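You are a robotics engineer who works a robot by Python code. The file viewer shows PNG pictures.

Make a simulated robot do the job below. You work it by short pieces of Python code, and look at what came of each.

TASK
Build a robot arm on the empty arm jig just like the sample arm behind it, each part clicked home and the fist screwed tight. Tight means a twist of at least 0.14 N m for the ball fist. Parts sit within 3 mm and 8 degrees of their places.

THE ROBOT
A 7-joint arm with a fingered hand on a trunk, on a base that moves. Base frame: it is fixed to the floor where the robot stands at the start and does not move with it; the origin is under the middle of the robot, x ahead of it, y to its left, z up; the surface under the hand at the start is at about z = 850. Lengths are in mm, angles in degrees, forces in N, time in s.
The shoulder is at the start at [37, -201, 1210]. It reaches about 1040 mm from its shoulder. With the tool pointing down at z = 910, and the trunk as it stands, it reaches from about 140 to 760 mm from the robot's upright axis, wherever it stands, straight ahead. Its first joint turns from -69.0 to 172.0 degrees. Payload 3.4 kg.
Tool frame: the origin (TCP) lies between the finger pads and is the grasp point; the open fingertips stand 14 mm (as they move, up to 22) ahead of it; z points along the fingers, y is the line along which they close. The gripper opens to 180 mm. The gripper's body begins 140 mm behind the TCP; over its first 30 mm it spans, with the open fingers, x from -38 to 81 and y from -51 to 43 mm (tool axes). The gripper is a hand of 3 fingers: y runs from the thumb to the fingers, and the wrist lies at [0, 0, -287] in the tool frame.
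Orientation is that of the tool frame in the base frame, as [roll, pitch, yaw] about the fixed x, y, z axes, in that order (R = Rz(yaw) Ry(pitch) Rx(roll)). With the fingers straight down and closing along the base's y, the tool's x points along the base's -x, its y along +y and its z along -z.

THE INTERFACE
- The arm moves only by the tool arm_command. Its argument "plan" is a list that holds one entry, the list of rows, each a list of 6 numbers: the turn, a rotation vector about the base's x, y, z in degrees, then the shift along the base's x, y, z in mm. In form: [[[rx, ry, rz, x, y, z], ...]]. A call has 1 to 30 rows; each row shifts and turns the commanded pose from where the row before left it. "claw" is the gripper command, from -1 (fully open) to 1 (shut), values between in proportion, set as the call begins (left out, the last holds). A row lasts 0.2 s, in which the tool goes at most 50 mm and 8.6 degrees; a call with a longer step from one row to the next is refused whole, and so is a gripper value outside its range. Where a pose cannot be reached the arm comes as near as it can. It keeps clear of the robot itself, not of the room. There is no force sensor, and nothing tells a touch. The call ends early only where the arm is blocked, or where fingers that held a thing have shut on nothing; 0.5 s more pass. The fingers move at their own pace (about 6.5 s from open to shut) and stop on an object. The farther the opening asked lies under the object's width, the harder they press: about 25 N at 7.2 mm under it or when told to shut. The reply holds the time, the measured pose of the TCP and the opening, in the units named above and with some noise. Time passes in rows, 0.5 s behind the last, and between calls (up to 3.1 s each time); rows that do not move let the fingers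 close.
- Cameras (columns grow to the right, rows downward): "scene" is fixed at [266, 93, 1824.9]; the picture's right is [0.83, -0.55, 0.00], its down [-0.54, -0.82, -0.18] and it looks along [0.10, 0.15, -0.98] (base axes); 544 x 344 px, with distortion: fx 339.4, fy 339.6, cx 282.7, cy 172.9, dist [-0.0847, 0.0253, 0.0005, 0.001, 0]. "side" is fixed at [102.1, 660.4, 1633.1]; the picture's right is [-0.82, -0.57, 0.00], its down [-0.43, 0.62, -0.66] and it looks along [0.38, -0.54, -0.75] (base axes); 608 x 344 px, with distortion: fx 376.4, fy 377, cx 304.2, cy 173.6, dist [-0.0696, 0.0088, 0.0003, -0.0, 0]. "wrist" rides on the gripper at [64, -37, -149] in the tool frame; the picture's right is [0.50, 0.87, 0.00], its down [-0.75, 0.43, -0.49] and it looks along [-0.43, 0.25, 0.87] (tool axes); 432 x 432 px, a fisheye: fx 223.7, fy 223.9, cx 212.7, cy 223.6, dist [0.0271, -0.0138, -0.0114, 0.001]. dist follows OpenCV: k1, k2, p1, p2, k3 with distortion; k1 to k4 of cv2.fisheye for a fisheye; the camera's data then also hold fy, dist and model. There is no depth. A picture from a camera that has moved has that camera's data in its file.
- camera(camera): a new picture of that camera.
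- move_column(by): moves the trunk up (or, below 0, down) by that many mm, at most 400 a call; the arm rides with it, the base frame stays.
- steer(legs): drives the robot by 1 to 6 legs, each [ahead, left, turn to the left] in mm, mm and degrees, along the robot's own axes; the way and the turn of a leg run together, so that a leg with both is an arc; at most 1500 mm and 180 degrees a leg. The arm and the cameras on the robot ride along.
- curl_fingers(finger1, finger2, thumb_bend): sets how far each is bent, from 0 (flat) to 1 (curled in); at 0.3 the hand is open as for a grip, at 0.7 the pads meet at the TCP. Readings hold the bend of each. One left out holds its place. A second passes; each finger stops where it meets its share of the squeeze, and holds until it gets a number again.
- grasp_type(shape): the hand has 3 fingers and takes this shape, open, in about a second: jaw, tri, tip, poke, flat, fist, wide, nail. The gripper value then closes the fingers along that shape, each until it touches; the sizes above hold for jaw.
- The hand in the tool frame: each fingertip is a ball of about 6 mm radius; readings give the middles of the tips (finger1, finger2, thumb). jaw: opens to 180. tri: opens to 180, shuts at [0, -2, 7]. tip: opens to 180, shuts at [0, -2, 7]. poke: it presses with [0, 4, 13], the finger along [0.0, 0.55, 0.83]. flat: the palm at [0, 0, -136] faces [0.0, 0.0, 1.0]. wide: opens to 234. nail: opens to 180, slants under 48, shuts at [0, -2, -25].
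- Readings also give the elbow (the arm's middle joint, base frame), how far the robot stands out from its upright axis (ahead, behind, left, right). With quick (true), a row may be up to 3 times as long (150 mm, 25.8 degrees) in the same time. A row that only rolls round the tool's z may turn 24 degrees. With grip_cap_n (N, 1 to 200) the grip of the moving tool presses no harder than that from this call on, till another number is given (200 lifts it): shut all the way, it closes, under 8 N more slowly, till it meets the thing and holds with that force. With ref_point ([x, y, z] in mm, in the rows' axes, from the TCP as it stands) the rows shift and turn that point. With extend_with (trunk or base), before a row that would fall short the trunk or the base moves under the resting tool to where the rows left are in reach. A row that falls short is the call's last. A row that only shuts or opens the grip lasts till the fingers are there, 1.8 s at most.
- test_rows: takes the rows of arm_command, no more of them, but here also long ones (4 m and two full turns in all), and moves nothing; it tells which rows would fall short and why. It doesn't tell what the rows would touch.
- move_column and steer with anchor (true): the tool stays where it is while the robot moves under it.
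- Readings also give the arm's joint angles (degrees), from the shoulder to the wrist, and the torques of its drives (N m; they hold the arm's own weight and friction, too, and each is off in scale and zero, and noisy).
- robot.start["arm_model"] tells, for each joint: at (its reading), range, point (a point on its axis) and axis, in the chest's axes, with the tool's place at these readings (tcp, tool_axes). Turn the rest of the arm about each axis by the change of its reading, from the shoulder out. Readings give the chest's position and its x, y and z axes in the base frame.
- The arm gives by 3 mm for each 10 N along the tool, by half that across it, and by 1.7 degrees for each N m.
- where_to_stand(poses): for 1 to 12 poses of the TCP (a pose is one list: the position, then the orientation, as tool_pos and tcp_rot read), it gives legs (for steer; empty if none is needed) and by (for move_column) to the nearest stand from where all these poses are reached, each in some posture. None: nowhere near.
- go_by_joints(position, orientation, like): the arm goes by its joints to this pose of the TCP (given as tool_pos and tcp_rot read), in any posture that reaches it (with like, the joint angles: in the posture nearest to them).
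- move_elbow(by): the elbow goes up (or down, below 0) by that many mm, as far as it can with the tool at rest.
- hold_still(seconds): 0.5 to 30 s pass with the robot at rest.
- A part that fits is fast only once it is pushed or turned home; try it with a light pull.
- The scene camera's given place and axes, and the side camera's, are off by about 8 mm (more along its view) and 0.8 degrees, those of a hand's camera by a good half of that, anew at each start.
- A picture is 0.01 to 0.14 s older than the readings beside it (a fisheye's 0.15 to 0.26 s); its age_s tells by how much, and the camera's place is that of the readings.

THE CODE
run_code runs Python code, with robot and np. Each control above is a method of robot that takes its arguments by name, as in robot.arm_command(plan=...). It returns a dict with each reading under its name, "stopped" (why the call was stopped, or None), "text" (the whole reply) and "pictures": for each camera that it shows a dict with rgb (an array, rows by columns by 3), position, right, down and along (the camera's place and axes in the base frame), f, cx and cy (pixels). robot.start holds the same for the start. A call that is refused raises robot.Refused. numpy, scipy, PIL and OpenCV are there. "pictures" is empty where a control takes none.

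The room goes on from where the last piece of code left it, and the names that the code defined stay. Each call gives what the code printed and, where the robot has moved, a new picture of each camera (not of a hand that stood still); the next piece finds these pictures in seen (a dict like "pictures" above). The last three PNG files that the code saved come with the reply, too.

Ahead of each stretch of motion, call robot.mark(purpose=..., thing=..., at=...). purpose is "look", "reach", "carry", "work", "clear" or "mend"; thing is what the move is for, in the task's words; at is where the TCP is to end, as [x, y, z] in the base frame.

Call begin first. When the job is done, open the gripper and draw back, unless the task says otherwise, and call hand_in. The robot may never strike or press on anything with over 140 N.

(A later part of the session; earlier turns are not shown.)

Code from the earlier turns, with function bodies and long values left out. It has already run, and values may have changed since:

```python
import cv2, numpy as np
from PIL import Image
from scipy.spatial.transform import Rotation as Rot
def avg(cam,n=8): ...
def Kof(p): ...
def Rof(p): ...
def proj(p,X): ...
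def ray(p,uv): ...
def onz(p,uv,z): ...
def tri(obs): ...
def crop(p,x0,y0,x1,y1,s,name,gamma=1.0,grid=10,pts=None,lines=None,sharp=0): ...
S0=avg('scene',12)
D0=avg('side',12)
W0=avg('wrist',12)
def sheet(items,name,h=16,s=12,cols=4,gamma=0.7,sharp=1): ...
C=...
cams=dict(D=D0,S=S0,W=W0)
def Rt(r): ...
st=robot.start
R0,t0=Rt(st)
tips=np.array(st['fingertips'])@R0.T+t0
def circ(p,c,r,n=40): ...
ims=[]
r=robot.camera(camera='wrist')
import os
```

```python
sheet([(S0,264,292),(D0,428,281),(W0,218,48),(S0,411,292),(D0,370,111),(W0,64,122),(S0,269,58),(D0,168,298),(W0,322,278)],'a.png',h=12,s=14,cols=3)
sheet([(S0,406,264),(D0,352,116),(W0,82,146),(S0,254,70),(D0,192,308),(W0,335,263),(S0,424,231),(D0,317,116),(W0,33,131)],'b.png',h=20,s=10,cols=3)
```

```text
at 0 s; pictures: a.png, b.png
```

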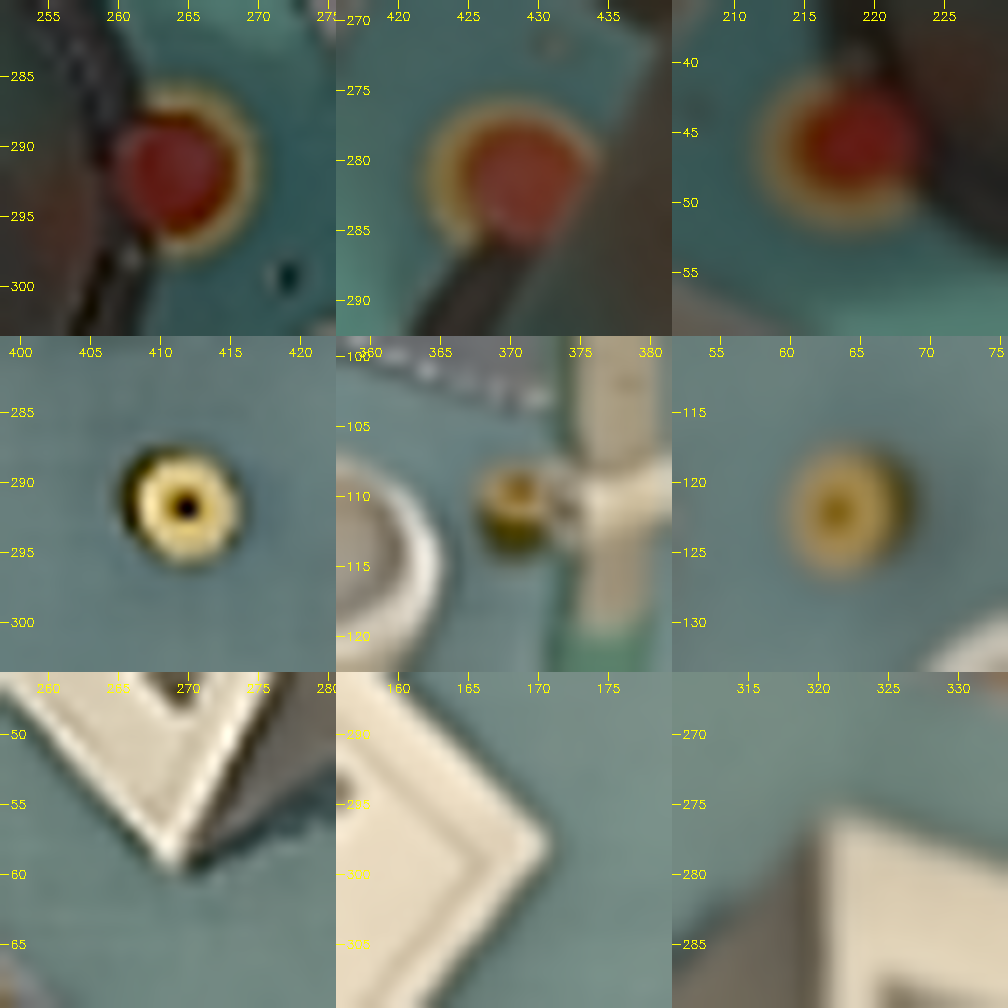

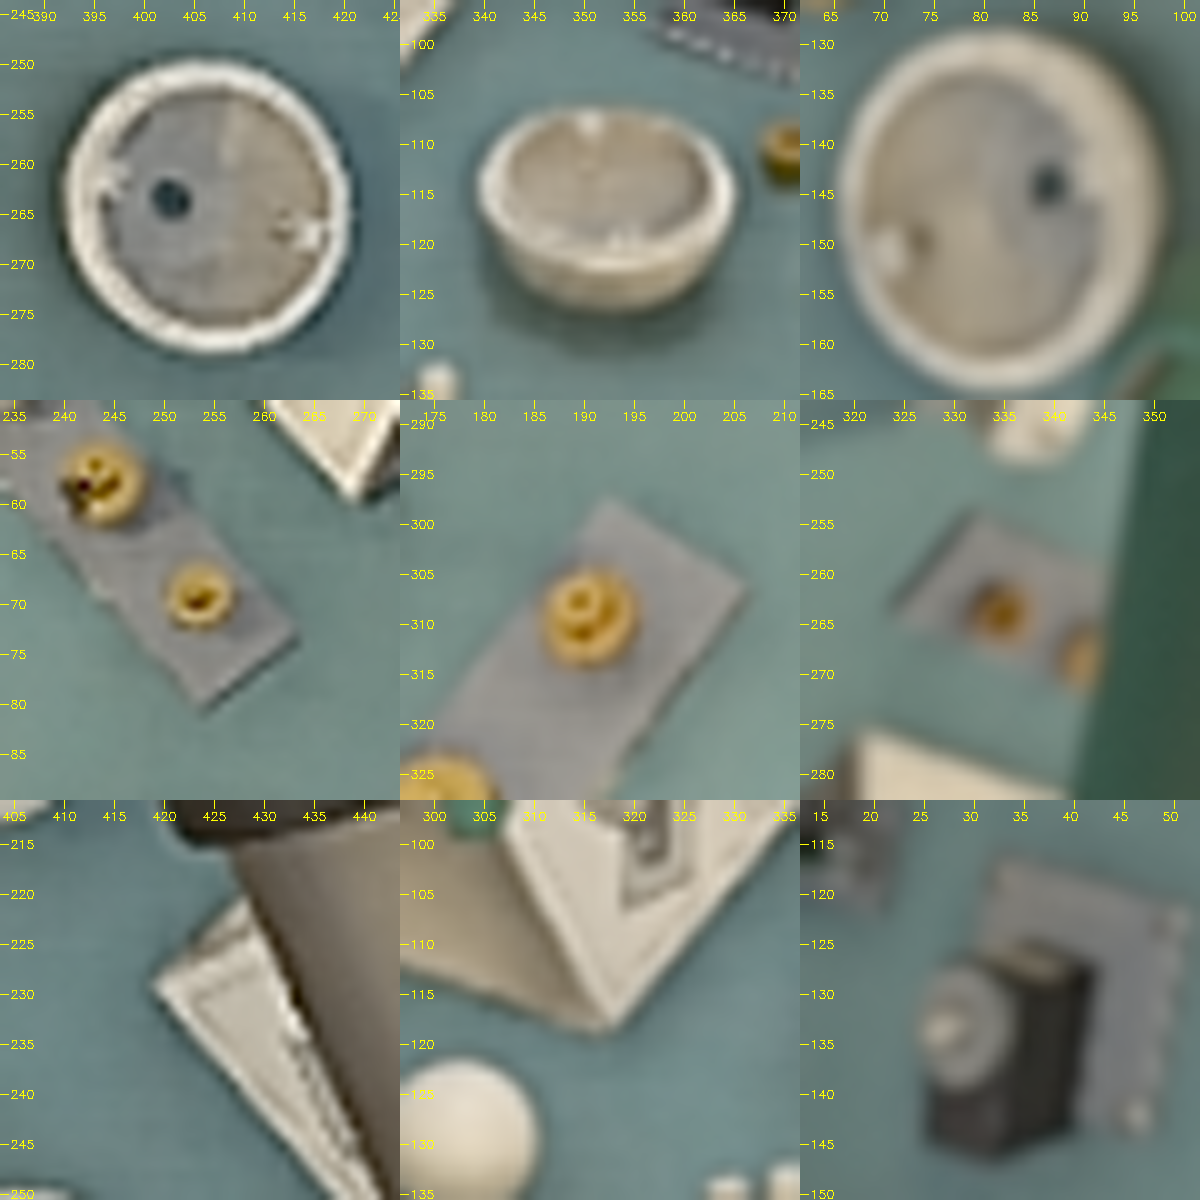

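```python
from scipy.optimize import least_squares
C.update({
'button':dict(S=(263.6,292.0),D=(428.9,281.8),W=(218.7,45.6)),
'nut':dict(S=(411.8,291.8),D=(370.6,109.8),W=(63.3,122.2)),
'sign1':dict(S=(269.0,60.0),D=(171.2,297.9),W=(320.5,275.4)),
'bowl':dict(S=(406.4,264.2),D=(352.2,114.4),W=(80.8,146.6)),
'bowlhole':dict(S=(402.6,263.6),W=(86.5,144.2)),
'gear':dict(S=(253.4,69.2),D=(190.3,309.4),W=(335.0,264.2)),
'mat1':dict(S=(263.6,73.4),D=(192.5,297.0),W=(323.6,264.0)),
'mat2':dict(S=(254.0,81.0),D=(206.5,306.4),W=(332.0,253.5)),
'sign2':dict(S=(418.6,229.2),D=(318.0,118.9)),
})
# nominal hand-eye
HE_t=R0.T@(W0['position']-t0); HE_R=Rof(W0)@R0   # rows: cam axes in tool frame
print(HE_t,HE_R)
POSE={'W':(R0,t0)}      # wrist views: reported tool pose
IMG={'W':W0,'S':S0,'D':D0}
# fingertip observations: (camera key, pose key, tool-frame point, uv)
ft=np.array(st['fingertips'])
FT=[('W','W',ft[0],(324.0,159.5)),('W','W',ft[1],(215.2,296.8)),('W','W',ft[2],(106.3,158.5)),
    ('S','W',ft[0],(283.2,204.3)),('S','W',ft[2],(361.3,242.9)),('D','W',ft[0],(376.3,126.8)),('D','W',ft[1],(304.2,96.3))]
def mk(p,pos,R):
    q=dict(p);q['position']=pos;q['right'],q['down'],q['along']=R;return q
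def rv(v): return Rot.from_rotvec(np.radians(v)).as_matrix()
def fixedcam(p,x): return mk(p,p['position']+x[:3],Rof(p)@rv(x[3:6]).T)
def wristcam(p,R,t,x): return mk(p,t+R@(HE_t+x[:3]),HE_R@rv(x[3:6]).T@R.T)
LEVEL=[['jig_far_right','jig_near_right','jig_near_left','jig_far_left','s_scr_nl','s_scr_nr'],['mat1','mat2','bowlhole'],['sign1','sign2'],['redtop','bluetop','yeltop']]
SIG={}
def BA(verbose=True):
    global CAM,PTS,XS,XD,XH,PC
    names=list(C);pk=list(POSE)
    def build(x):
        cams={'S':fixedcam(S0,x[0:6]),'D':fixedcam(D0,x[6:12])};ps={}
        for i,k in enumerate(pk):
            d=x[18+6*i:24+6*i];R,t=POSE[k];ps[k]=(rv(d[3:])@R,t+d[:3])
            cams[k]=wristcam(IMG.get(k,W0),*ps[k],x[12:18])
        return cams,ps,x[18+6*len(pk):].reshape(-1,3)
    def res(x,show=False):
        cams,ps,X=build(x)
        r=[x[0:3]/6,x[3:6]/.6,x[6:9]/6,x[9:12]/.6,x[12:15]/3.5,x[15:18]/.4]
        for i in range(len(pk)): r+=[x[18+6*i:21+6*i]/.3,x[21+6*i:24+6*i]/.08]
        for c in cams:
            idx=[j for j,n in enumerate(names) if c in C[n]]
            if not idx: continue
            e=proj(cams[c],X[idx])-np.array([C[names[j]][c] for j in idx])
            r.append((e/np.array([SIG.get(names[j],.4) for j in idx])[:,None]).ravel())
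            if show: print(c,{names[j]:tuple(np.round(ee,1).tolist()) for j,ee in zip(idx,e) if np.abs(ee).max()>.55},'rms',e.std().round(2))
        for c,k,P_,uv in FT:
            e=proj(cams[c],ps[k][0]@P_+ps[k][1])[0]-uv; r.append(e/.7)
            if show: print('ft',c,k,e.round(1),end='; ')
        for L in LEVEL:
            z=np.array([X[names.index(n)][2] for n in L]); r.append((z-z.mean())/1.0)
        return np.concatenate(r)
    c0=build(np.zeros(18+6*len(pk)))[0]
    X0=[tri([(c0[c],uv) for c,uv in C[n].items()])[0] for n in names]
    s=least_squares(res,np.r_[np.zeros(18+6*len(pk)),np.ravel(X0)],loss='soft_l1',f_scale=2)
    CAM,PC,X=build(s.x);PTS=dict(zip(names,X));XS,XD,XH=s.x[:6],s.x[6:12],s.x[12:18]
    if verbose:
        res(s.x,True);sd=np.sqrt(np.diag(np.linalg.inv(s.jac.T@s.jac)))
        print('\nS',XS,'D',XD,'\nH',XH,sd[12:18])
        for i,k in enumerate(pk): print('pose',k,s.x[18+6*i:24+6*i])
        for j,n in enumerate(names): print(n,PTS[n],sd[18+6*len(pk):].reshape(-1,3)[j].round(1))
BA()
```

```text
[  62.74  -37.14 -150.17] [[ 0.5   0.87  0.  ]
 [-0.76  0.44 -0.49]
 [-0.42  0.24  0.87]]
S {'jig_far_right': (0.3, 0.7)} rms 0.21
D {} rms 0.16
W {'yeltop': (-0.1, -0.7)} rms 0.19
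ft W W [-0.1 -0.2]; ft W W [-0.2  0.2]; ft W W [0.  0.1]; ft S W [0.1 0.3]; ft S W [-0.5 -0.5]; ft D W [-0.1  0. ]; ft D W [ 0.5 -0. ]; 
S [ 4.86  2.7  -6.48 -0.01 -0.56 -0.27] D [ 4.87 -1.26  0.13  0.29 -0.63  0.26] 
H [ 5.83 -6.31 -1.08 -0.3   0.07 -0.24] [0.83 0.87 0.72 0.22 0.23 0.17]
pose W [-0.02 -0.    0.01  0.02  0.    0.01]
jig_far_right [541.62 203.17 856.09] [2.  1.5 2.8]
jig_near_right [493.6  197.9  856.52] [1.8 1.4 2.8]
jig_near_left [486.93 257.81 856.13] [1.8 1.6 2.8]
jig_far_left [535.38 262.78 855.98] [2.  1.6 2.8]
ball [607.4  -25.91 872.31] [2.6 1.9 3.7]
sball [ 680.41  357.83 1034.09] [2.4 1.9 2.2]
stud [421.   473.65 908.19] [2.  2.3 3.3]
redtop [602.36 449.61 892.93] [2.5 2.4 2.7]
bluetop [417.93 413.23 893.3 ] [1.8 2.  2.6]
yeltop [444.97 329.05 893.87] [1.7 1.7 2.6]
sleevetop [591.9  260.32 878.42] [2.3 1.7 3. ]
s_scr_nl [654.8  384.07 856.41] [2.8 2.2 2.9]
s_scr_nr [661.22 324.67 856.36] [2.8 2.1 2.9]
button [ 94.2  -51.23 409.99] [3.2 3.4 7.8]
nut [ 486.49 -232.52  865.15] [2.3 3.4 4.5]
sign1 [541.93 561.38 853.37] [2.6 2.9 3.4]
bowl [ 513.57 -159.29  882.52] [2.3 2.8 4.1]
bowlhole [ 513.53 -159.84  854.74] [2.2 2.7 3.4]
gear [481.91 556.49 867.34] [2.4 2.8 3.4]
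mat1 [503.79 532.66 854.91] [2.4 2.7 3.3]
mat2 [464.34 529.28 854.32] [2.3 2.7 3.3]
sign2 [ 608.74 -110.38  853.54] [2.7 2.7 3.5]
at 0 s; pictures: none, as the robot has not moved
```

```python
import time
def box(x0,x1,y0,y1,z0,z1,g): return ('b',np.array([min(x0,x1),min(y0,y1),z0],float),np.array([max(x0,x1),max(y0,y1),z1],float),g)
def cyl(ax,c,r,a0,a1,g): return ('c',ax,np.array(c,float),r,min(a0,a1),max(a0,a1),g)
def sph(c,r,g): return ('s',np.array(c,float),r,g)
def cast(o,d,prims):
    T=np.full(len(d),1e9);ID=np.zeros(len(d),int)
    inv=1/np.where(np.abs(d)<1e-9,1e-9,d);ar=np.arange(len(d))
    for p in prims:
        if p[0]=='b':
            t1=(p[1]-o)*inv;t2=(p[2]-o)*inv;tn=np.minimum(t1,t2);tf=np.maximum(t1,t2).min(1);a=tn.argmax(1);t=tn[ar,a]
            h=(t<tf)&(t<T)&(t>0);i=p[3]*16+1+a*2+(d[ar,a]<0)
        elif p[0]=='c':
            _,ax,c,r,a0,a1,g=p;oa=[k for k in range(3) if k!=ax];oo=o[oa]-c;dd=d[:,oa]
            A=(dd**2).sum(1)+1e-12;B=dd@oo;Cc=oo@oo-r*r;q=B*B-A*Cc;sq=np.sqrt(np.maximum(q,0));s0=(-B-sq)/A;s1=(-B+sq)/A
            t1=(a0-o[ax])*inv[:,ax];t2=(a1-o[ax])*inv[:,ax];tn=np.minimum(t1,t2);t=np.maximum(tn,s0);tf=np.minimum(np.maximum(t1,t2),s1)
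            h=(q>0)&(t<tf)&(t<T)&(t>0);pp=oo+dd*t[:,None]
            i=g*16+np.where(tn>s0,1+ax*2+(d[:,ax]<0),7+((np.arctan2(pp[:,1],pp[:,0])/np.pi*4+4).astype(int)%8))
        else:
            _,c,r,g=p;oo=o-c;B=d@oo;q=B*B-(oo@oo-r*r);t=-B-np.sqrt(np.maximum(q,0));h=(q>0)&(t<T);pp=oo+d*t[:,None]
            i=g*16+1+(pp[:,0]>0)+2*(pp[:,1]>0)+4*(pp[:,2]>.5*r)
        T[h]=t[h];ID[h]=i[h]
    return ID,T
def corners(prims):
    o=[]
    for p in prims:
        if p[0]=='b': lo,hi=p[1],p[2]
        elif p[0]=='s': lo,hi=p[1]-p[2]*.8,p[1]+p[2]*.8
        else: lo=np.insert(p[2]-p[3],p[1],p[4]);hi=np.insert(p[2]+p[3],p[1],p[5])
        o+=[[(lo,hi)[i][0],(lo,hi)[j][1],(lo,hi)[k][2]] for i in(0,1) for j in(0,1) for k in(0,1)]
    return np.array(o)
def PR(q): return rv([q.get('rx',0),q.get('ry',0),0])@rv([0,0,q['a']]),np.array([q['x'],q['y'],q['z']])
def blur_of(p): return 1.0 if p['model']=='fisheye' else (0.55 if p['rgb'].shape[1]==608 else 0.3)
class View:
    def __init__(s,p,model,q,pad=4,mask=None,ss=None,bg=12):
        R,t=PR(q);uv=proj(p,corners(model(q))@R.T+t);H,W=p['rgb'].shape[:2]
        s.x0,s.y0=np.maximum(np.floor(uv.min(0))-pad-2,0).astype(int);s.x1,s.y1=np.minimum(np.ceil(uv.max(0))+pad+3,[W,H]).astype(int)
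        s.w=s.x1-s.x0;s.h=s.y1-s.y0;s.ss=ss=ss or (4 if s.w*s.h<2500 else 3 if s.w*s.h<6000 else 2);s.p=p
        U,V=np.meshgrid(s.x0-.5+(np.arange(s.w*ss)+.5)/ss,s.y0-.5+(np.arange(s.h*ss)+.5)/ss)
        rs=np.random.RandomState(0);s.d=ray(p,np.c_[U.ravel(),V.ravel()]+(rs.rand(U.size,2)-.5)/ss*.6)
        s.im=p['rgb'][s.y0:s.y1,s.x0:s.x1].reshape(-1,3).astype(float)
        m=(s.ids(model,q)>0).astype(np.float32);m=cv2.resize(m,(s.w,s.h),interpolation=cv2.INTER_AREA)>.3
        m=cv2.dilate(m.astype(np.uint8),cv2.getStructuringElement(cv2.MORPH_ELLIPSE,(2*pad+1,2*pad+1)))
        if mask is not None: m=m*(~mask[s.y0:s.y1,s.x0:s.x1])
        s.m=m.ravel().astype(float);s.wt=s.m.copy()
        nx=max(2,int(round(s.w/bg))+1);ny=max(2,int(round(s.h/bg))+1);nx=min(nx,7);ny=min(ny,7)
        hx=np.maximum(0,1-np.abs(np.linspace(0,nx-1,s.w)[:,None]-np.arange(nx)));hy=np.maximum(0,1-np.abs(np.linspace(0,ny-1,s.h)[:,None]-np.arange(ny)))
        s.B=np.einsum('ya,xb->yxab',hy,hx).reshape(s.w*s.h,-1)
    def ids(s,model,q):
        R,t=PR(q);return cast(R.T@(s.p['position']-t),s.d@R,model(q))[0].reshape(s.h*s.ss,s.w*s.ss)
    def synth(s,model,q):
        ID=s.ids(model,q);cols=[]
        for i in np.unique(ID):
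            m=cv2.GaussianBlur((ID==i).astype(np.float32),(0,0),blur_of(s.p)*s.ss);m=cv2.resize(m,(s.w,s.h),interpolation=cv2.INTER_AREA).ravel()[:,None]
            cols.append(m*s.B if i==0 else m)
        A=np.hstack(cols);Aw=A*s.wt[:,None];mu=s.im.mean(0)
        c=np.linalg.solve(Aw.T@Aw+.01*np.eye(A.shape[1]),Aw.T@((s.im-mu)*s.wt[:,None]))
        return A@c+mu
    def res(s,model,q): return ((s.synth(model,q)-s.im)*s.wt[:,None])
def fit(model,q,free,cams,it=8,masks=None,pad=4,prior=None,quiet=False):
    q=dict(q);free=free.split();q0=dict(q)
    stp=np.array([1.0 if f in('a','rx','ry') else .3 for f in free]);pw=np.array([1/(prior or {}).get(f,30 if f in('x','y','z','a') else 3) for f in free])
    for k in range(it):
        if k in(0,3): Vs=[View(p,model,q,pad,None if masks is None else masks[i]) for i,p in enumerate(cams)]
        for v in Vs:
            e=np.linalg.norm(v.synth(model,q)-v.im,axis=1);v.wt=v.m/np.sqrt(1+(e/(40 if k<2 else 18))**2)
        F=lambda q:np.r_[np.concatenate([v.res(model,q).ravel() for v in Vs])/15,np.array([q[f]-q0[f] for f in free])*pw]
        r=F(q);J=np.array([(F({**q,f:q[f]+h})-F({**q,f:q[f]-h}))/(2*h) for f,h in zip(free,stp)]).T
        dx=-np.linalg.solve(J.T@J,J.T@r);best=(r@r,q)
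        for al in(.5,1,2):
            qq={**q,**{f:q[f]+al*d for f,d in zip(free,dx)}};rr=F(qq)
            if rr@rr<best[0]:best=(rr@rr,qq)
        q=best[1]
    sd=np.sqrt(np.diag(np.linalg.inv(J.T@J)))
    if not quiet: print(' '.join(f'{f}={q[f]:.2f}({e:.2f})' for f,e in zip(free,sd)),'rms %.1f'%(15*np.sqrt(best[0]/sum(v.m.sum()*3 for v in Vs))))
    return q
def overlay(p,items,size=480,pad=6,gamma=.7,raw=False):
    uv=np.vstack([proj(p,corners(m(q))@PR(q)[0].T+PR(q)[1]) for m,q in items]);c=(uv.min(0)+uv.max(0))/2;h=(uv.max(0)-uv.min(0)).max()/2+pad
    g=np.linspace(-h,h,size);U,V=np.meshgrid(c[0]+g,c[1]+g);a=p['rgb'].astype(np.float32);a=np.clip(a+(a-cv2.GaussianBlur(a,(0,0),1.0)),0,255)
    im=np.clip(cv2.remap(255*(a/255)**gamma,U.astype(np.float32),V.astype(np.float32),cv2.INTER_CUBIC),0,255).astype(np.uint8);im0=im.copy()
    d=ray(p,np.c_[U.ravel(),V.ravel()]);ID=np.zeros(len(d),int);T=np.full(len(d),1e9)
    for n,(m,q) in enumerate(items):
        R,t=PR(q);i,tt=cast(R.T@(p['position']-t),d@R,m(q));hh=tt<T;T[hh]=tt[hh];ID[hh]=i[hh]+1000*n
    ID=ID.reshape(size,size);e=(ID!=np.roll(ID,1,0))|(ID!=np.roll(ID,1,1));im[e]=(255,0,255)
    return np.vstack([im0,im]) if raw else im
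def show(cams,items,name,size=450,raw=True,pad=6): Image.fromarray(np.hstack([overlay(p,items,size,pad,raw=raw) for p in cams])).save(name)
# part frames: x = long axis, origin at bottom centre
def mJig(q): return [box(-q['L']/2,q['L']/2,-q['W']/2,q['W']/2,0,q['t'],0),cyl(2,(0,0),q['r'],q['t'],q['hb'],1),box(-q['kl']/2,q['kl']/2,-q['kw']/2,q['kw']/2,q['hb'],q['hk'],2)]
def mBr(q):
    L,W,t,c,H,s,sz,kl,kw=[q[k] for k in 'L W t c H s sz kl kw'.split()];o=[]
    for e in(1,-1):
        o+=[box(e*kl/2,e*(L/2-c),-W/2,W/2,0,t,0),box(-kl/2,kl/2,e*kw/2,e*W/2,0,t,0),box(e*(L/2-c),e*L/2,-s/2,s/2,0,sz,2+e)]
        o+=[box(e*(L/2-c),e*L/2,f*s/2,f*W/2,0,H,2+e) for f in(1,-1)]
    return o
def mServo(q):
    L,W,H=q['L'],q['W'],q['H']
    return [box(-L/2,L/2,-W/2,W/2,0,q['b0'],0),box(-L/2,L/2,-W/2,W/2,q['b0'],q['b1'],1),box(-L/2,L/2,-W/2,W/2,q['b1'],H,2),
      cyl(0,(0,q['hz']),q['hr'],L/2,L/2+q['hl'],3),cyl(0,(0,q['hz']),q['hr'],-L/2,-L/2-q['hl'],4)]
def mSl(q):
    L,W,H,l,w,hr,e0=[q[k] for k in 'L W H l w hr e'.split()];o=[box(-l/2,l/2,-w/2,w/2,q['fz']-2,q['fz'],9)]
    for e in(1,-1):
        o+=[box(e*l/2,e*L/2,-W/2,W/2,0,hr,1+(e>0)),box(-l/2,l/2,e*w/2,e*W/2,0,hr,1+(e>0))]
        o+=[box(e*l/2,e*(L/2+e0),-W/2-e0,W/2+e0,hr,H,3),box(-l/2,l/2,e*w/2,e*(W/2+e0),hr,H,3)]
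    return o
def mFa(q):
    L,W,t,c,H,s,sz=[q[k] for k in 'L W t c H s sz'.split()];o=[box(-L/2,L/2,-W/2,W/2,H-t,H,0),box(-q['bl']/2,q['bl']/2,-q['bw']/2,q['bw']/2,H,q['bh'],5),cyl(2,(0,0),q['sr'],q['bh'],q['sh'],6)]
    for e in(1,-1):
        o+=[box(e*(L/2-c),e*L/2,-s/2,s/2,sz,H-t,2+e)]+[box(e*(L/2-c),e*L/2,f*s/2,f*W/2,0,H-t,2+e) for f in(1,-1)]
    return o
c3=[CAM['S'],CAM['D'],CAM['W']]
ZT=852
t_=time.time()
qJ=fit(mJig,dict(x=514.4,y=230.4,z=ZT,a=96,L=72,W=60,t=4,r=16,hb=12,kl=14,kw=6,hk=16),'x y a L W t r hb kl kw hk',[CAM['D'],CAM['W']],it=6)
show(c3,[(mJig,qJ)],'a.png')
print(onz(CAM['S'],(374.3,229.5),854),onz(CAM['W'],(133.7,162.5),854),onz(CAM['W'],[(119.5,165.5),(124,173.3),(137,157),(141.2,166)],880))
print(time.time()-t_)
```

```text
x=514.98(0.15) y=230.50(0.12) a=95.83(0.28) L=71.18(0.29) W=54.92(0.29) t=3.40(0.27) r=14.63(0.17) hb=17.68(0.48) kl=13.12(1.71) kw=4.94(0.65) hk=19.99(0.79) rms 3.6
[502.64 -38.25 854.  ] [503.65 -38.99 854.  ] [[513.62 -59.82 880.  ]
 [524.91 -44.31 880.  ]
 [479.74 -32.13 880.  ]
 [493.02 -16.44 880.  ]]
3.692153215408325
at 0 s; pictures: a.png
```

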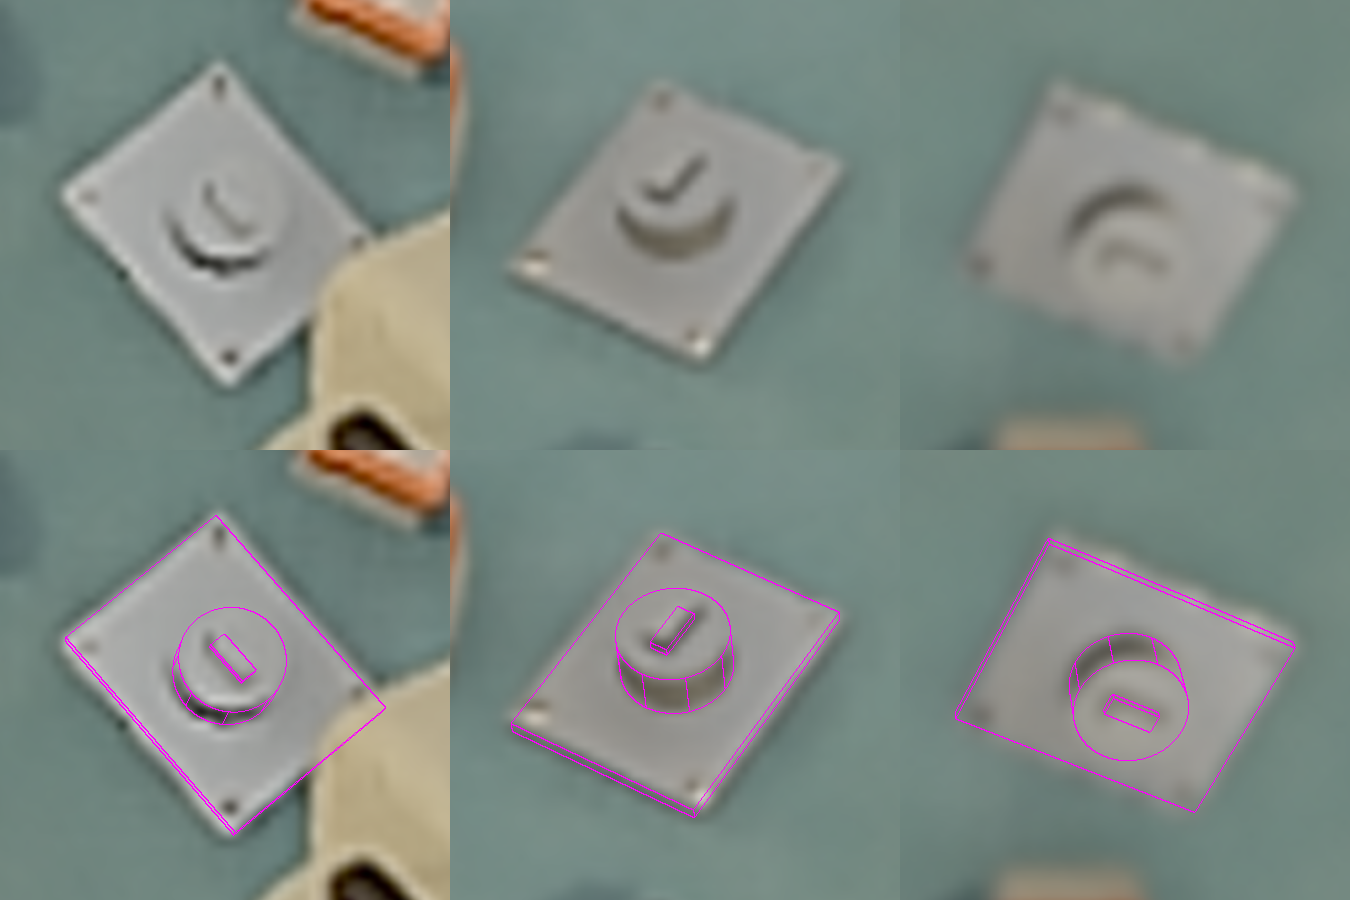

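```python
def polymask(p,*polys):
    m=np.zeros(p['rgb'].shape[:2],np.uint8)
    for P_ in polys: cv2.fillPoly(m,[np.array(P_,np.int32)],1)
    return m>0
mS=polymask(S0,[(355,215),(367,217),(372,233),(372,237),(365,246),(355,246)])
qB=fit(mBr,dict(x=503,y=-38.5,z=ZT,a=140.8,L=50,W=30,t=5,c=6,H=28,s=10,sz=14,kl=15,kw=7),'x y a L W t c H s sz kl kw',c3,masks=[mS,None,None])
qR=fit(mServo,dict(x=602.4,y=449.6,z=ZT,a=105,L=34,W=28,H=42,b0=14,b1=28,hz=12,hr=5,hl=6),'x y a L W H b0 b1 hz hr hl',c3)
qU=fit(mServo,dict(x=418,y=413.2,z=ZT,a=-7,L=34,W=28,H=42,b0=14,b1=28,hz=32,hr=5,hl=6),'x y a L W H b0 b1 hz hr hl',c3[:2])
qS=fit(mSl,dict(x=592,y=260.3,z=ZT,a=125,L=42,W=42,H=28,l=32,w=32,hr=20,e=1,fz=14),'x y a L W H l w hr e fz',c3)
qF=fit(mFa,dict(x=421,y=473.6,z=ZT,a=112,L=50,W=30,t=5,c=6,H=28,s=10,sz=14,bl=24,bw=22,bh=46,sr=3,sh=56),'x y a L W t c H s sz bl bw bh sh',c3[:2])
show(c3,[(mBr,qB)],'a.png')
Image.fromarray(np.vstack([np.hstack([overlay(p,[it],420) for p in c3]) for it in [(mServo,qR),(mServo,qU)]])).save('b.png')
Image.fromarray(np.vstack([np.hstack([overlay(p,[it],420) for p in c3]) for it in [(mSl,qS),(mFa,qF)]])).save('c.png')
```

```text
x=502.47(0.11) y=-38.14(0.11) a=140.72(0.25) L=46.63(0.28) W=29.41(0.13) t=4.60(0.34) c=4.94(0.29) H=29.86(0.27) s=7.05(0.28) sz=13.11(0.42) kl=16.18(0.76) kw=7.53(0.20) rms 3.8
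x=603.18(0.12) y=448.47(0.11) a=105.94(0.43) L=32.26(0.20) W=26.94(0.22) H=44.52(0.30) b0=14.65(0.52) b1=28.26(0.50) hz=11.02(0.51) hr=10.48(0.42) hl=7.40(0.43) rms 2.7
x=418.21(0.12) y=413.07(0.10) a=-4.43(0.44) L=32.71(0.26) W=26.86(0.22) H=44.66(0.39) b0=14.53(1.11) b1=27.33(1.46) hz=33.72(0.42) hr=6.14(0.23) hl=6.92(0.24) rms 3.2
x=591.40(0.09) y=260.76(0.07) a=121.25(0.24) L=40.72(0.18) W=41.11(0.22) H=27.05(0.19) l=34.17(0.26) w=28.80(0.20) hr=18.47(0.25) e=0.05(0.12) fz=16.81(0.38) rms 3.9
x=420.41(0.07) y=474.43(0.06) a=112.16(0.21) L=46.03(0.20) W=27.96(0.19) t=6.19(0.47) c=4.87(0.39) H=29.85(0.20) s=12.28(0.68) sz=15.02(0.99) bl=24.53(0.18) bw=21.40(0.14) bh=50.79(0.21) sh=61.39(0.45) rms 4.5
at 0 s; pictures: a.png, b.png, c.png
```

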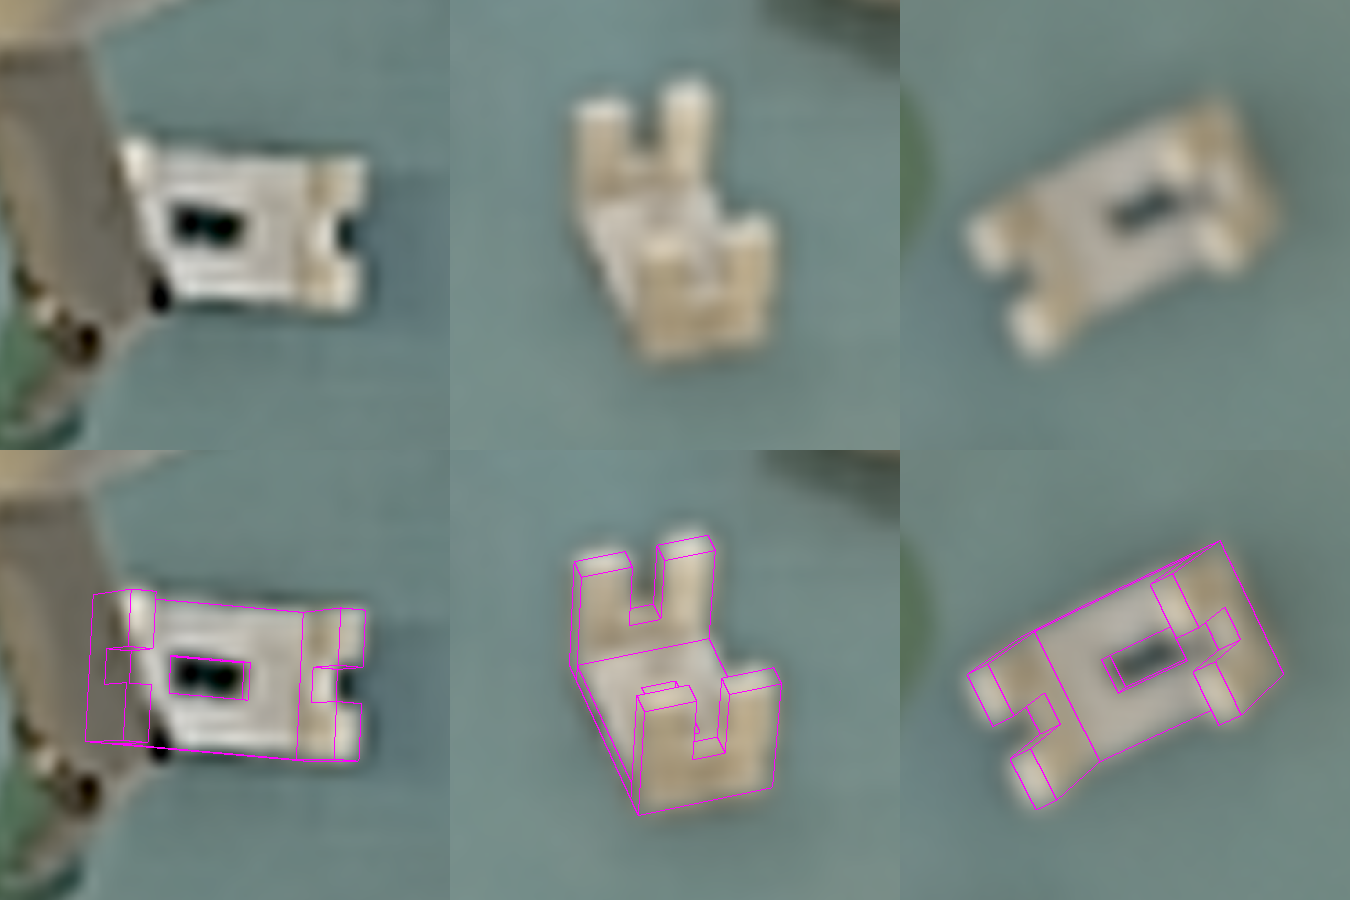

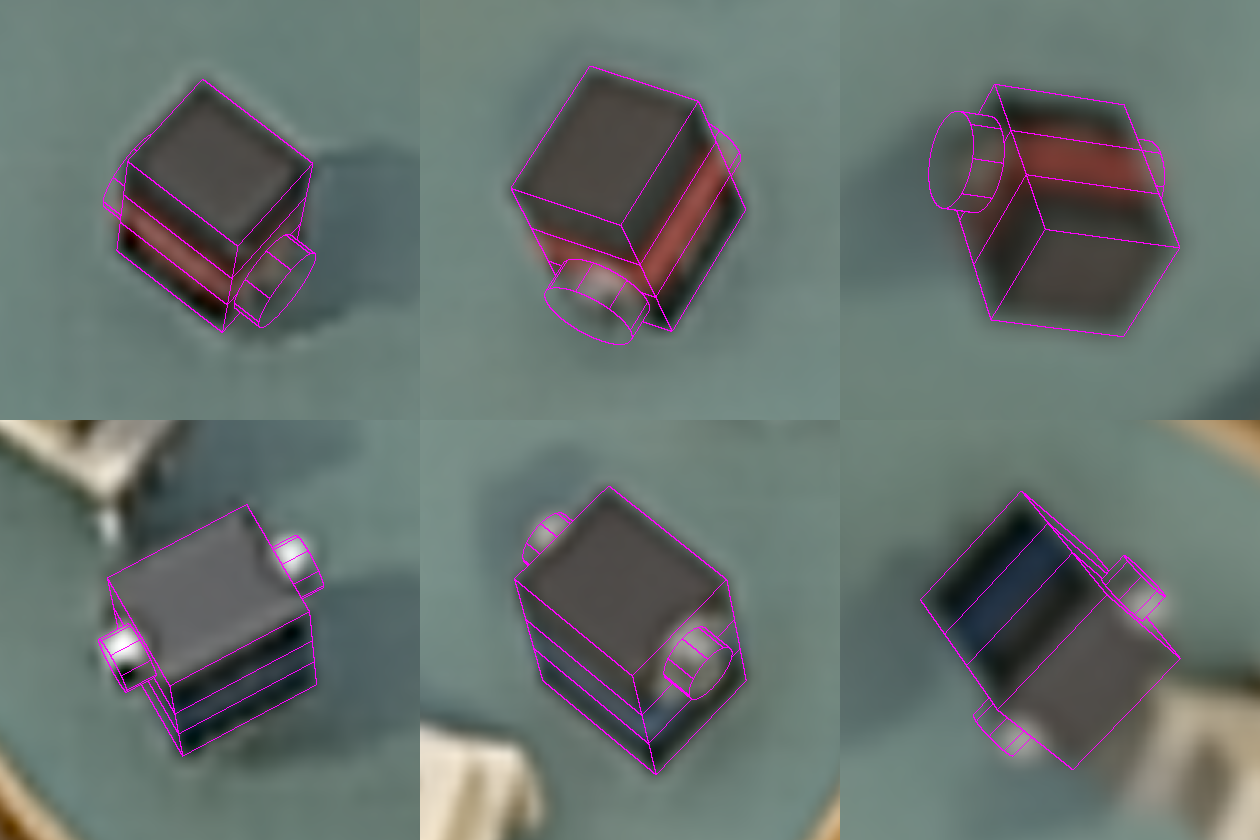

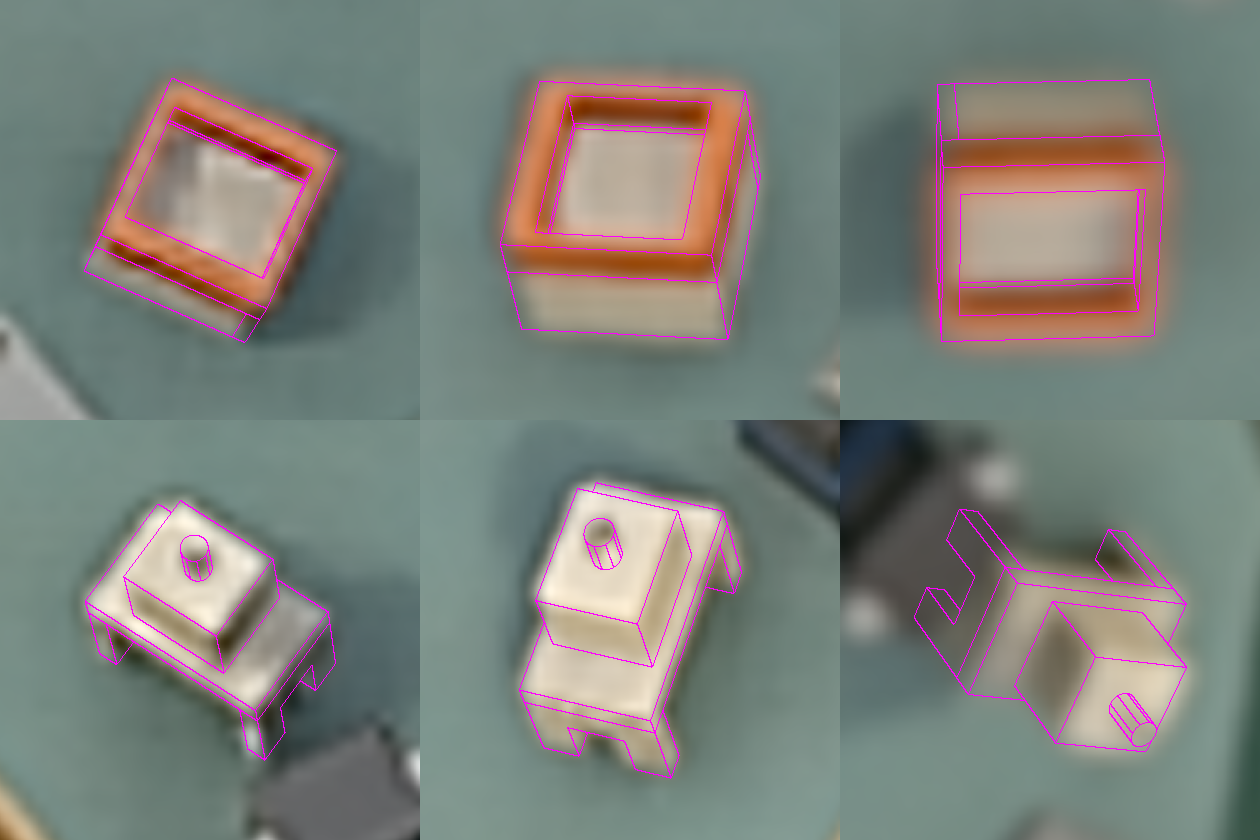

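```python
qR.update(hr=4,hl=6.5);qU.update(hr=4,hl=6.5)
def xf(prims,dz,rot,g0):
    o=[]
    for p in prims:
        if p[0]=='b':
            lo,hi=p[1].copy(),p[2].copy()
            if rot: lo=lo[[1,0,2]];hi=hi[[1,0,2]]
            lo[2]+=dz;hi[2]+=dz;o.append(('b',lo,hi,p[3]+g0))
        elif p[0]=='c':
            _,ax,c,r,a0,a1,g=p
            if ax==2:o.append(('c',2,c,r,a0+dz,a1+dz,g+g0))
            else:o.append(('c',1-ax if rot else ax,c+[0,dz],r,a0,a1,g+g0))
    return o
def mSample(q):
    return mJig(qJ)[:2]+xf(mBr(qB),q['z1'],0,10)+xf(mServo(qR),q['z2'],0,20)+xf(mSl(qS),q['z3'],1,30)+xf(mServo(qU),q['z4'],1,40)+xf(mFa(qF),q['z5'],1,50)+[sph((0,0,q['z6']),q['r'],60)]
qA=dict(x=681,y=357.5,z=ZT,a=96,z1=16,z2=23,z3=54,z4=70,z5=92,z6=182,r=24)
show(c3,[(mSample,qA)],'a.png',600)
```

```text
at 0 s; pictures: a.png
```

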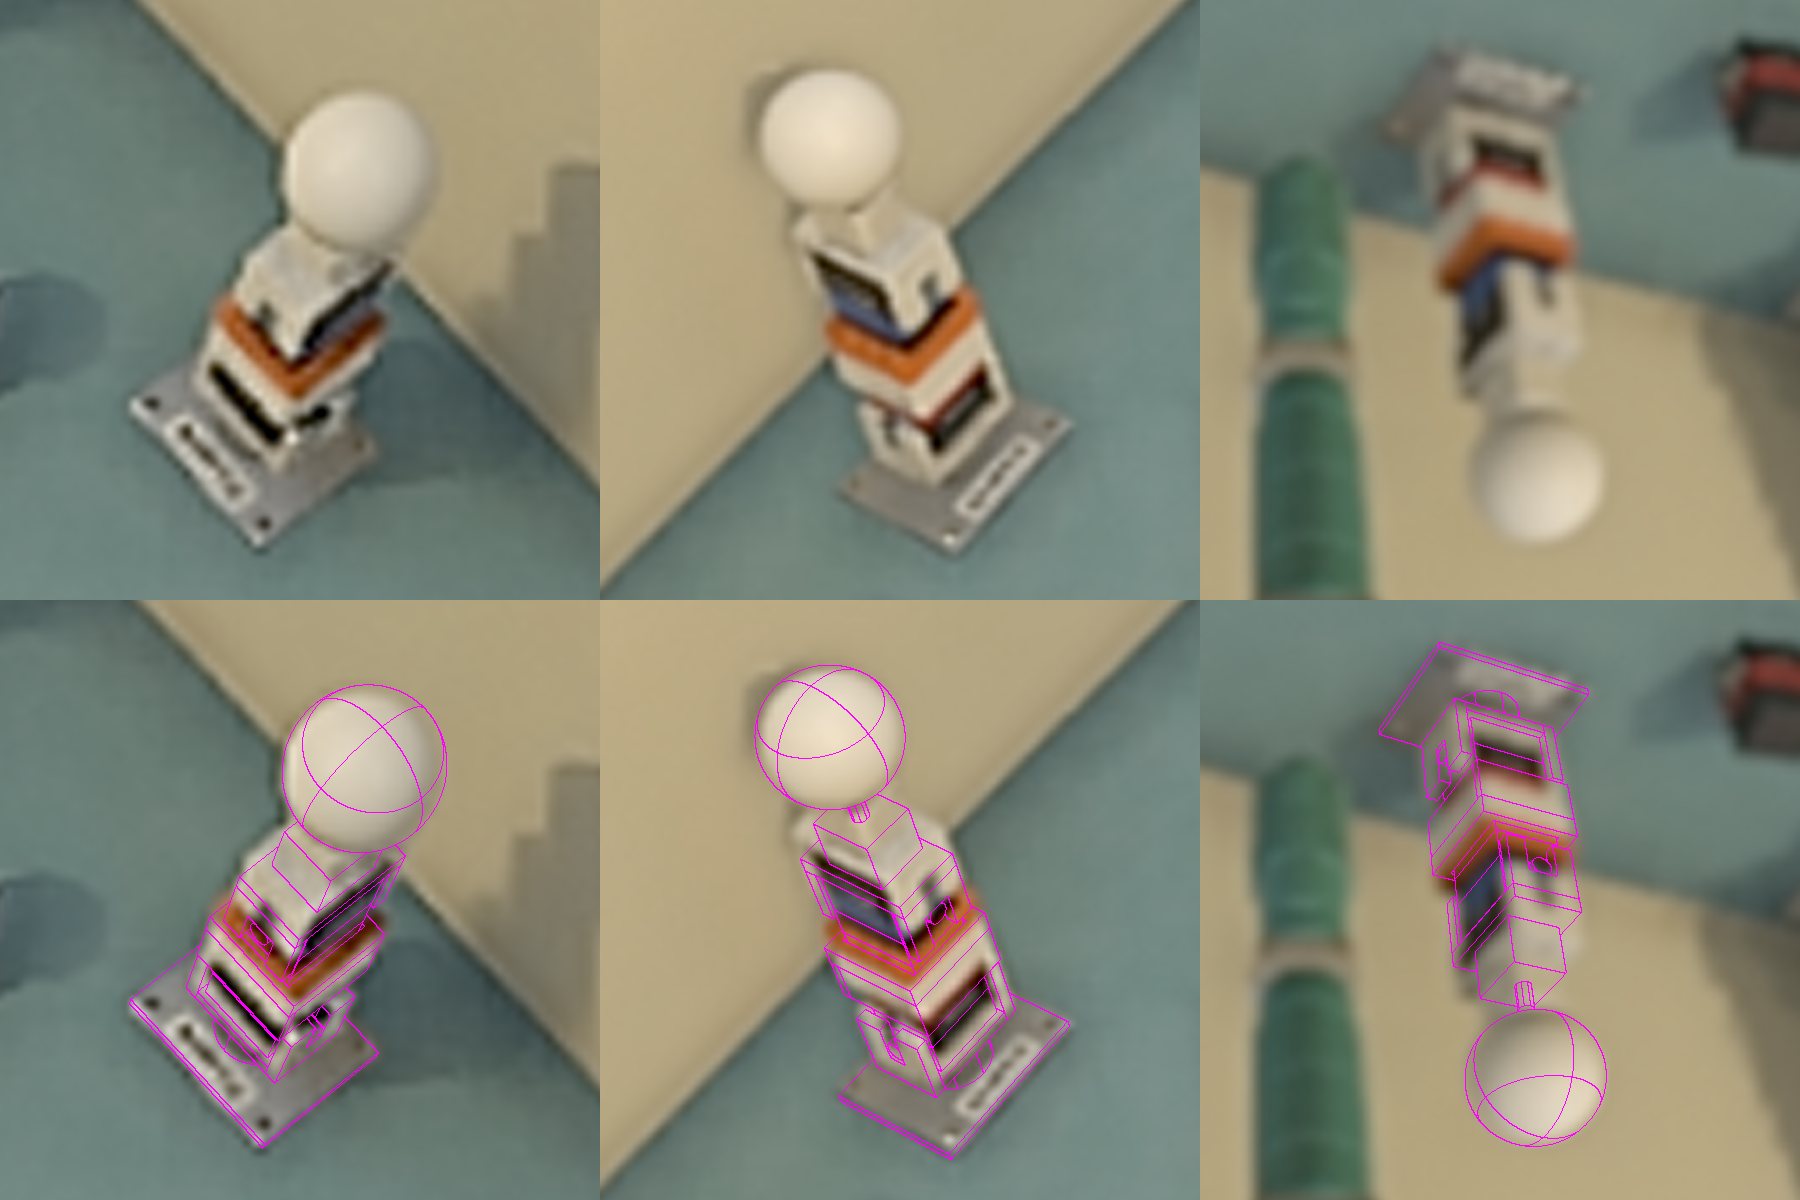

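```python
qA.update(z1=18,z2=25,z3=58,z4=75,z5=102,r=22.5)
qA=fit(mSample,qA,'x y a z1 z2 z3 z4 z5 z6 r',c3,it=7,prior={k:10 for k in 'z1 z2 z3 z4 z5 z6'.split()})
show(c3,[(mSample,qA)],'a.png',600)
def mBall(q): return [sph((0,0,0),q['r'],0)]
qO=fit(mBall,dict(x=607,y=-26,z=872,a=0,r=22),'x y z r',c3[1:])
AM=st['arm_model']
def fk(j,cp,ca):
    R=np.eye(3);t=np.zeros(3);pts=[]
    for a,p,ax,jj in zip(AM['at'],AM['point'],AM['axis'],j):
        p=np.array(p);pts.append(R@p+t);Q=rv(np.array(ax)*(jj-a));t=R@(p-Q@p)+t;R=R@Q
    A=np.array(ca).T
    return A@R@np.array(AM['tool_axes']).T,A@(R@np.array(AM['tcp'])+t)+cp,[A@p+cp for p in pts]
print(fk(st['joint angles'],np.array(st['chest position']),st['chest axes']))
# table edge and wall
print(onz(CAM['S'],[(140,0),(222,100),(302,196),(430,344)],ZT));print(onz(CAM['S'],[(316,26),(412,127)],ZT),onz(CAM['D'],[(122,245),(268,101)],ZT))
```

```text
x=681.81(0.05) y=357.56(0.04) a=96.06(0.12) z1=20.73(0.21) z2=29.36(0.18) z3=61.45(0.12) z4=74.59(0.25) z5=105.65(0.12) z6=181.84(0.12) r=21.15(0.07) rms 4.9
x=607.82(0.19) y=-25.77(0.17) z=872.53(0.25) r=22.51(0.08) rms 3.6
(array([[-1.,  0.,  0.],
       [ 0.,  1., -0.],
       [-0., -0., -1.]]), array([ 390.72,   97.14, 1163.33]), [array([  37.81, -125.8 , 1209.45]), array([  37.82, -200.8 , 1209.39]), array([ 132.36, -227.09, 1270.23]), array([ 360.11, -257.41, 1414.49]), array([ 408.61, -152.24, 1437.61]), array([ 390.32,   97.23, 1450.61]), array([ 390.39,   97.17, 1395.6 ])])
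[[ 309.77  990.06  852.  ]
 [ 350.59  530.88  852.  ]
 [ 386.7   154.89  852.  ]
 [ 447.59 -378.1   852.  ]]
[[734.63 580.46 852.  ]
 [781.52 141.3  852.  ]] [[742.77 541.1  852.  ]
 [798.61 -94.21 852.  ]]
at 0 s; pictures: a.png
```

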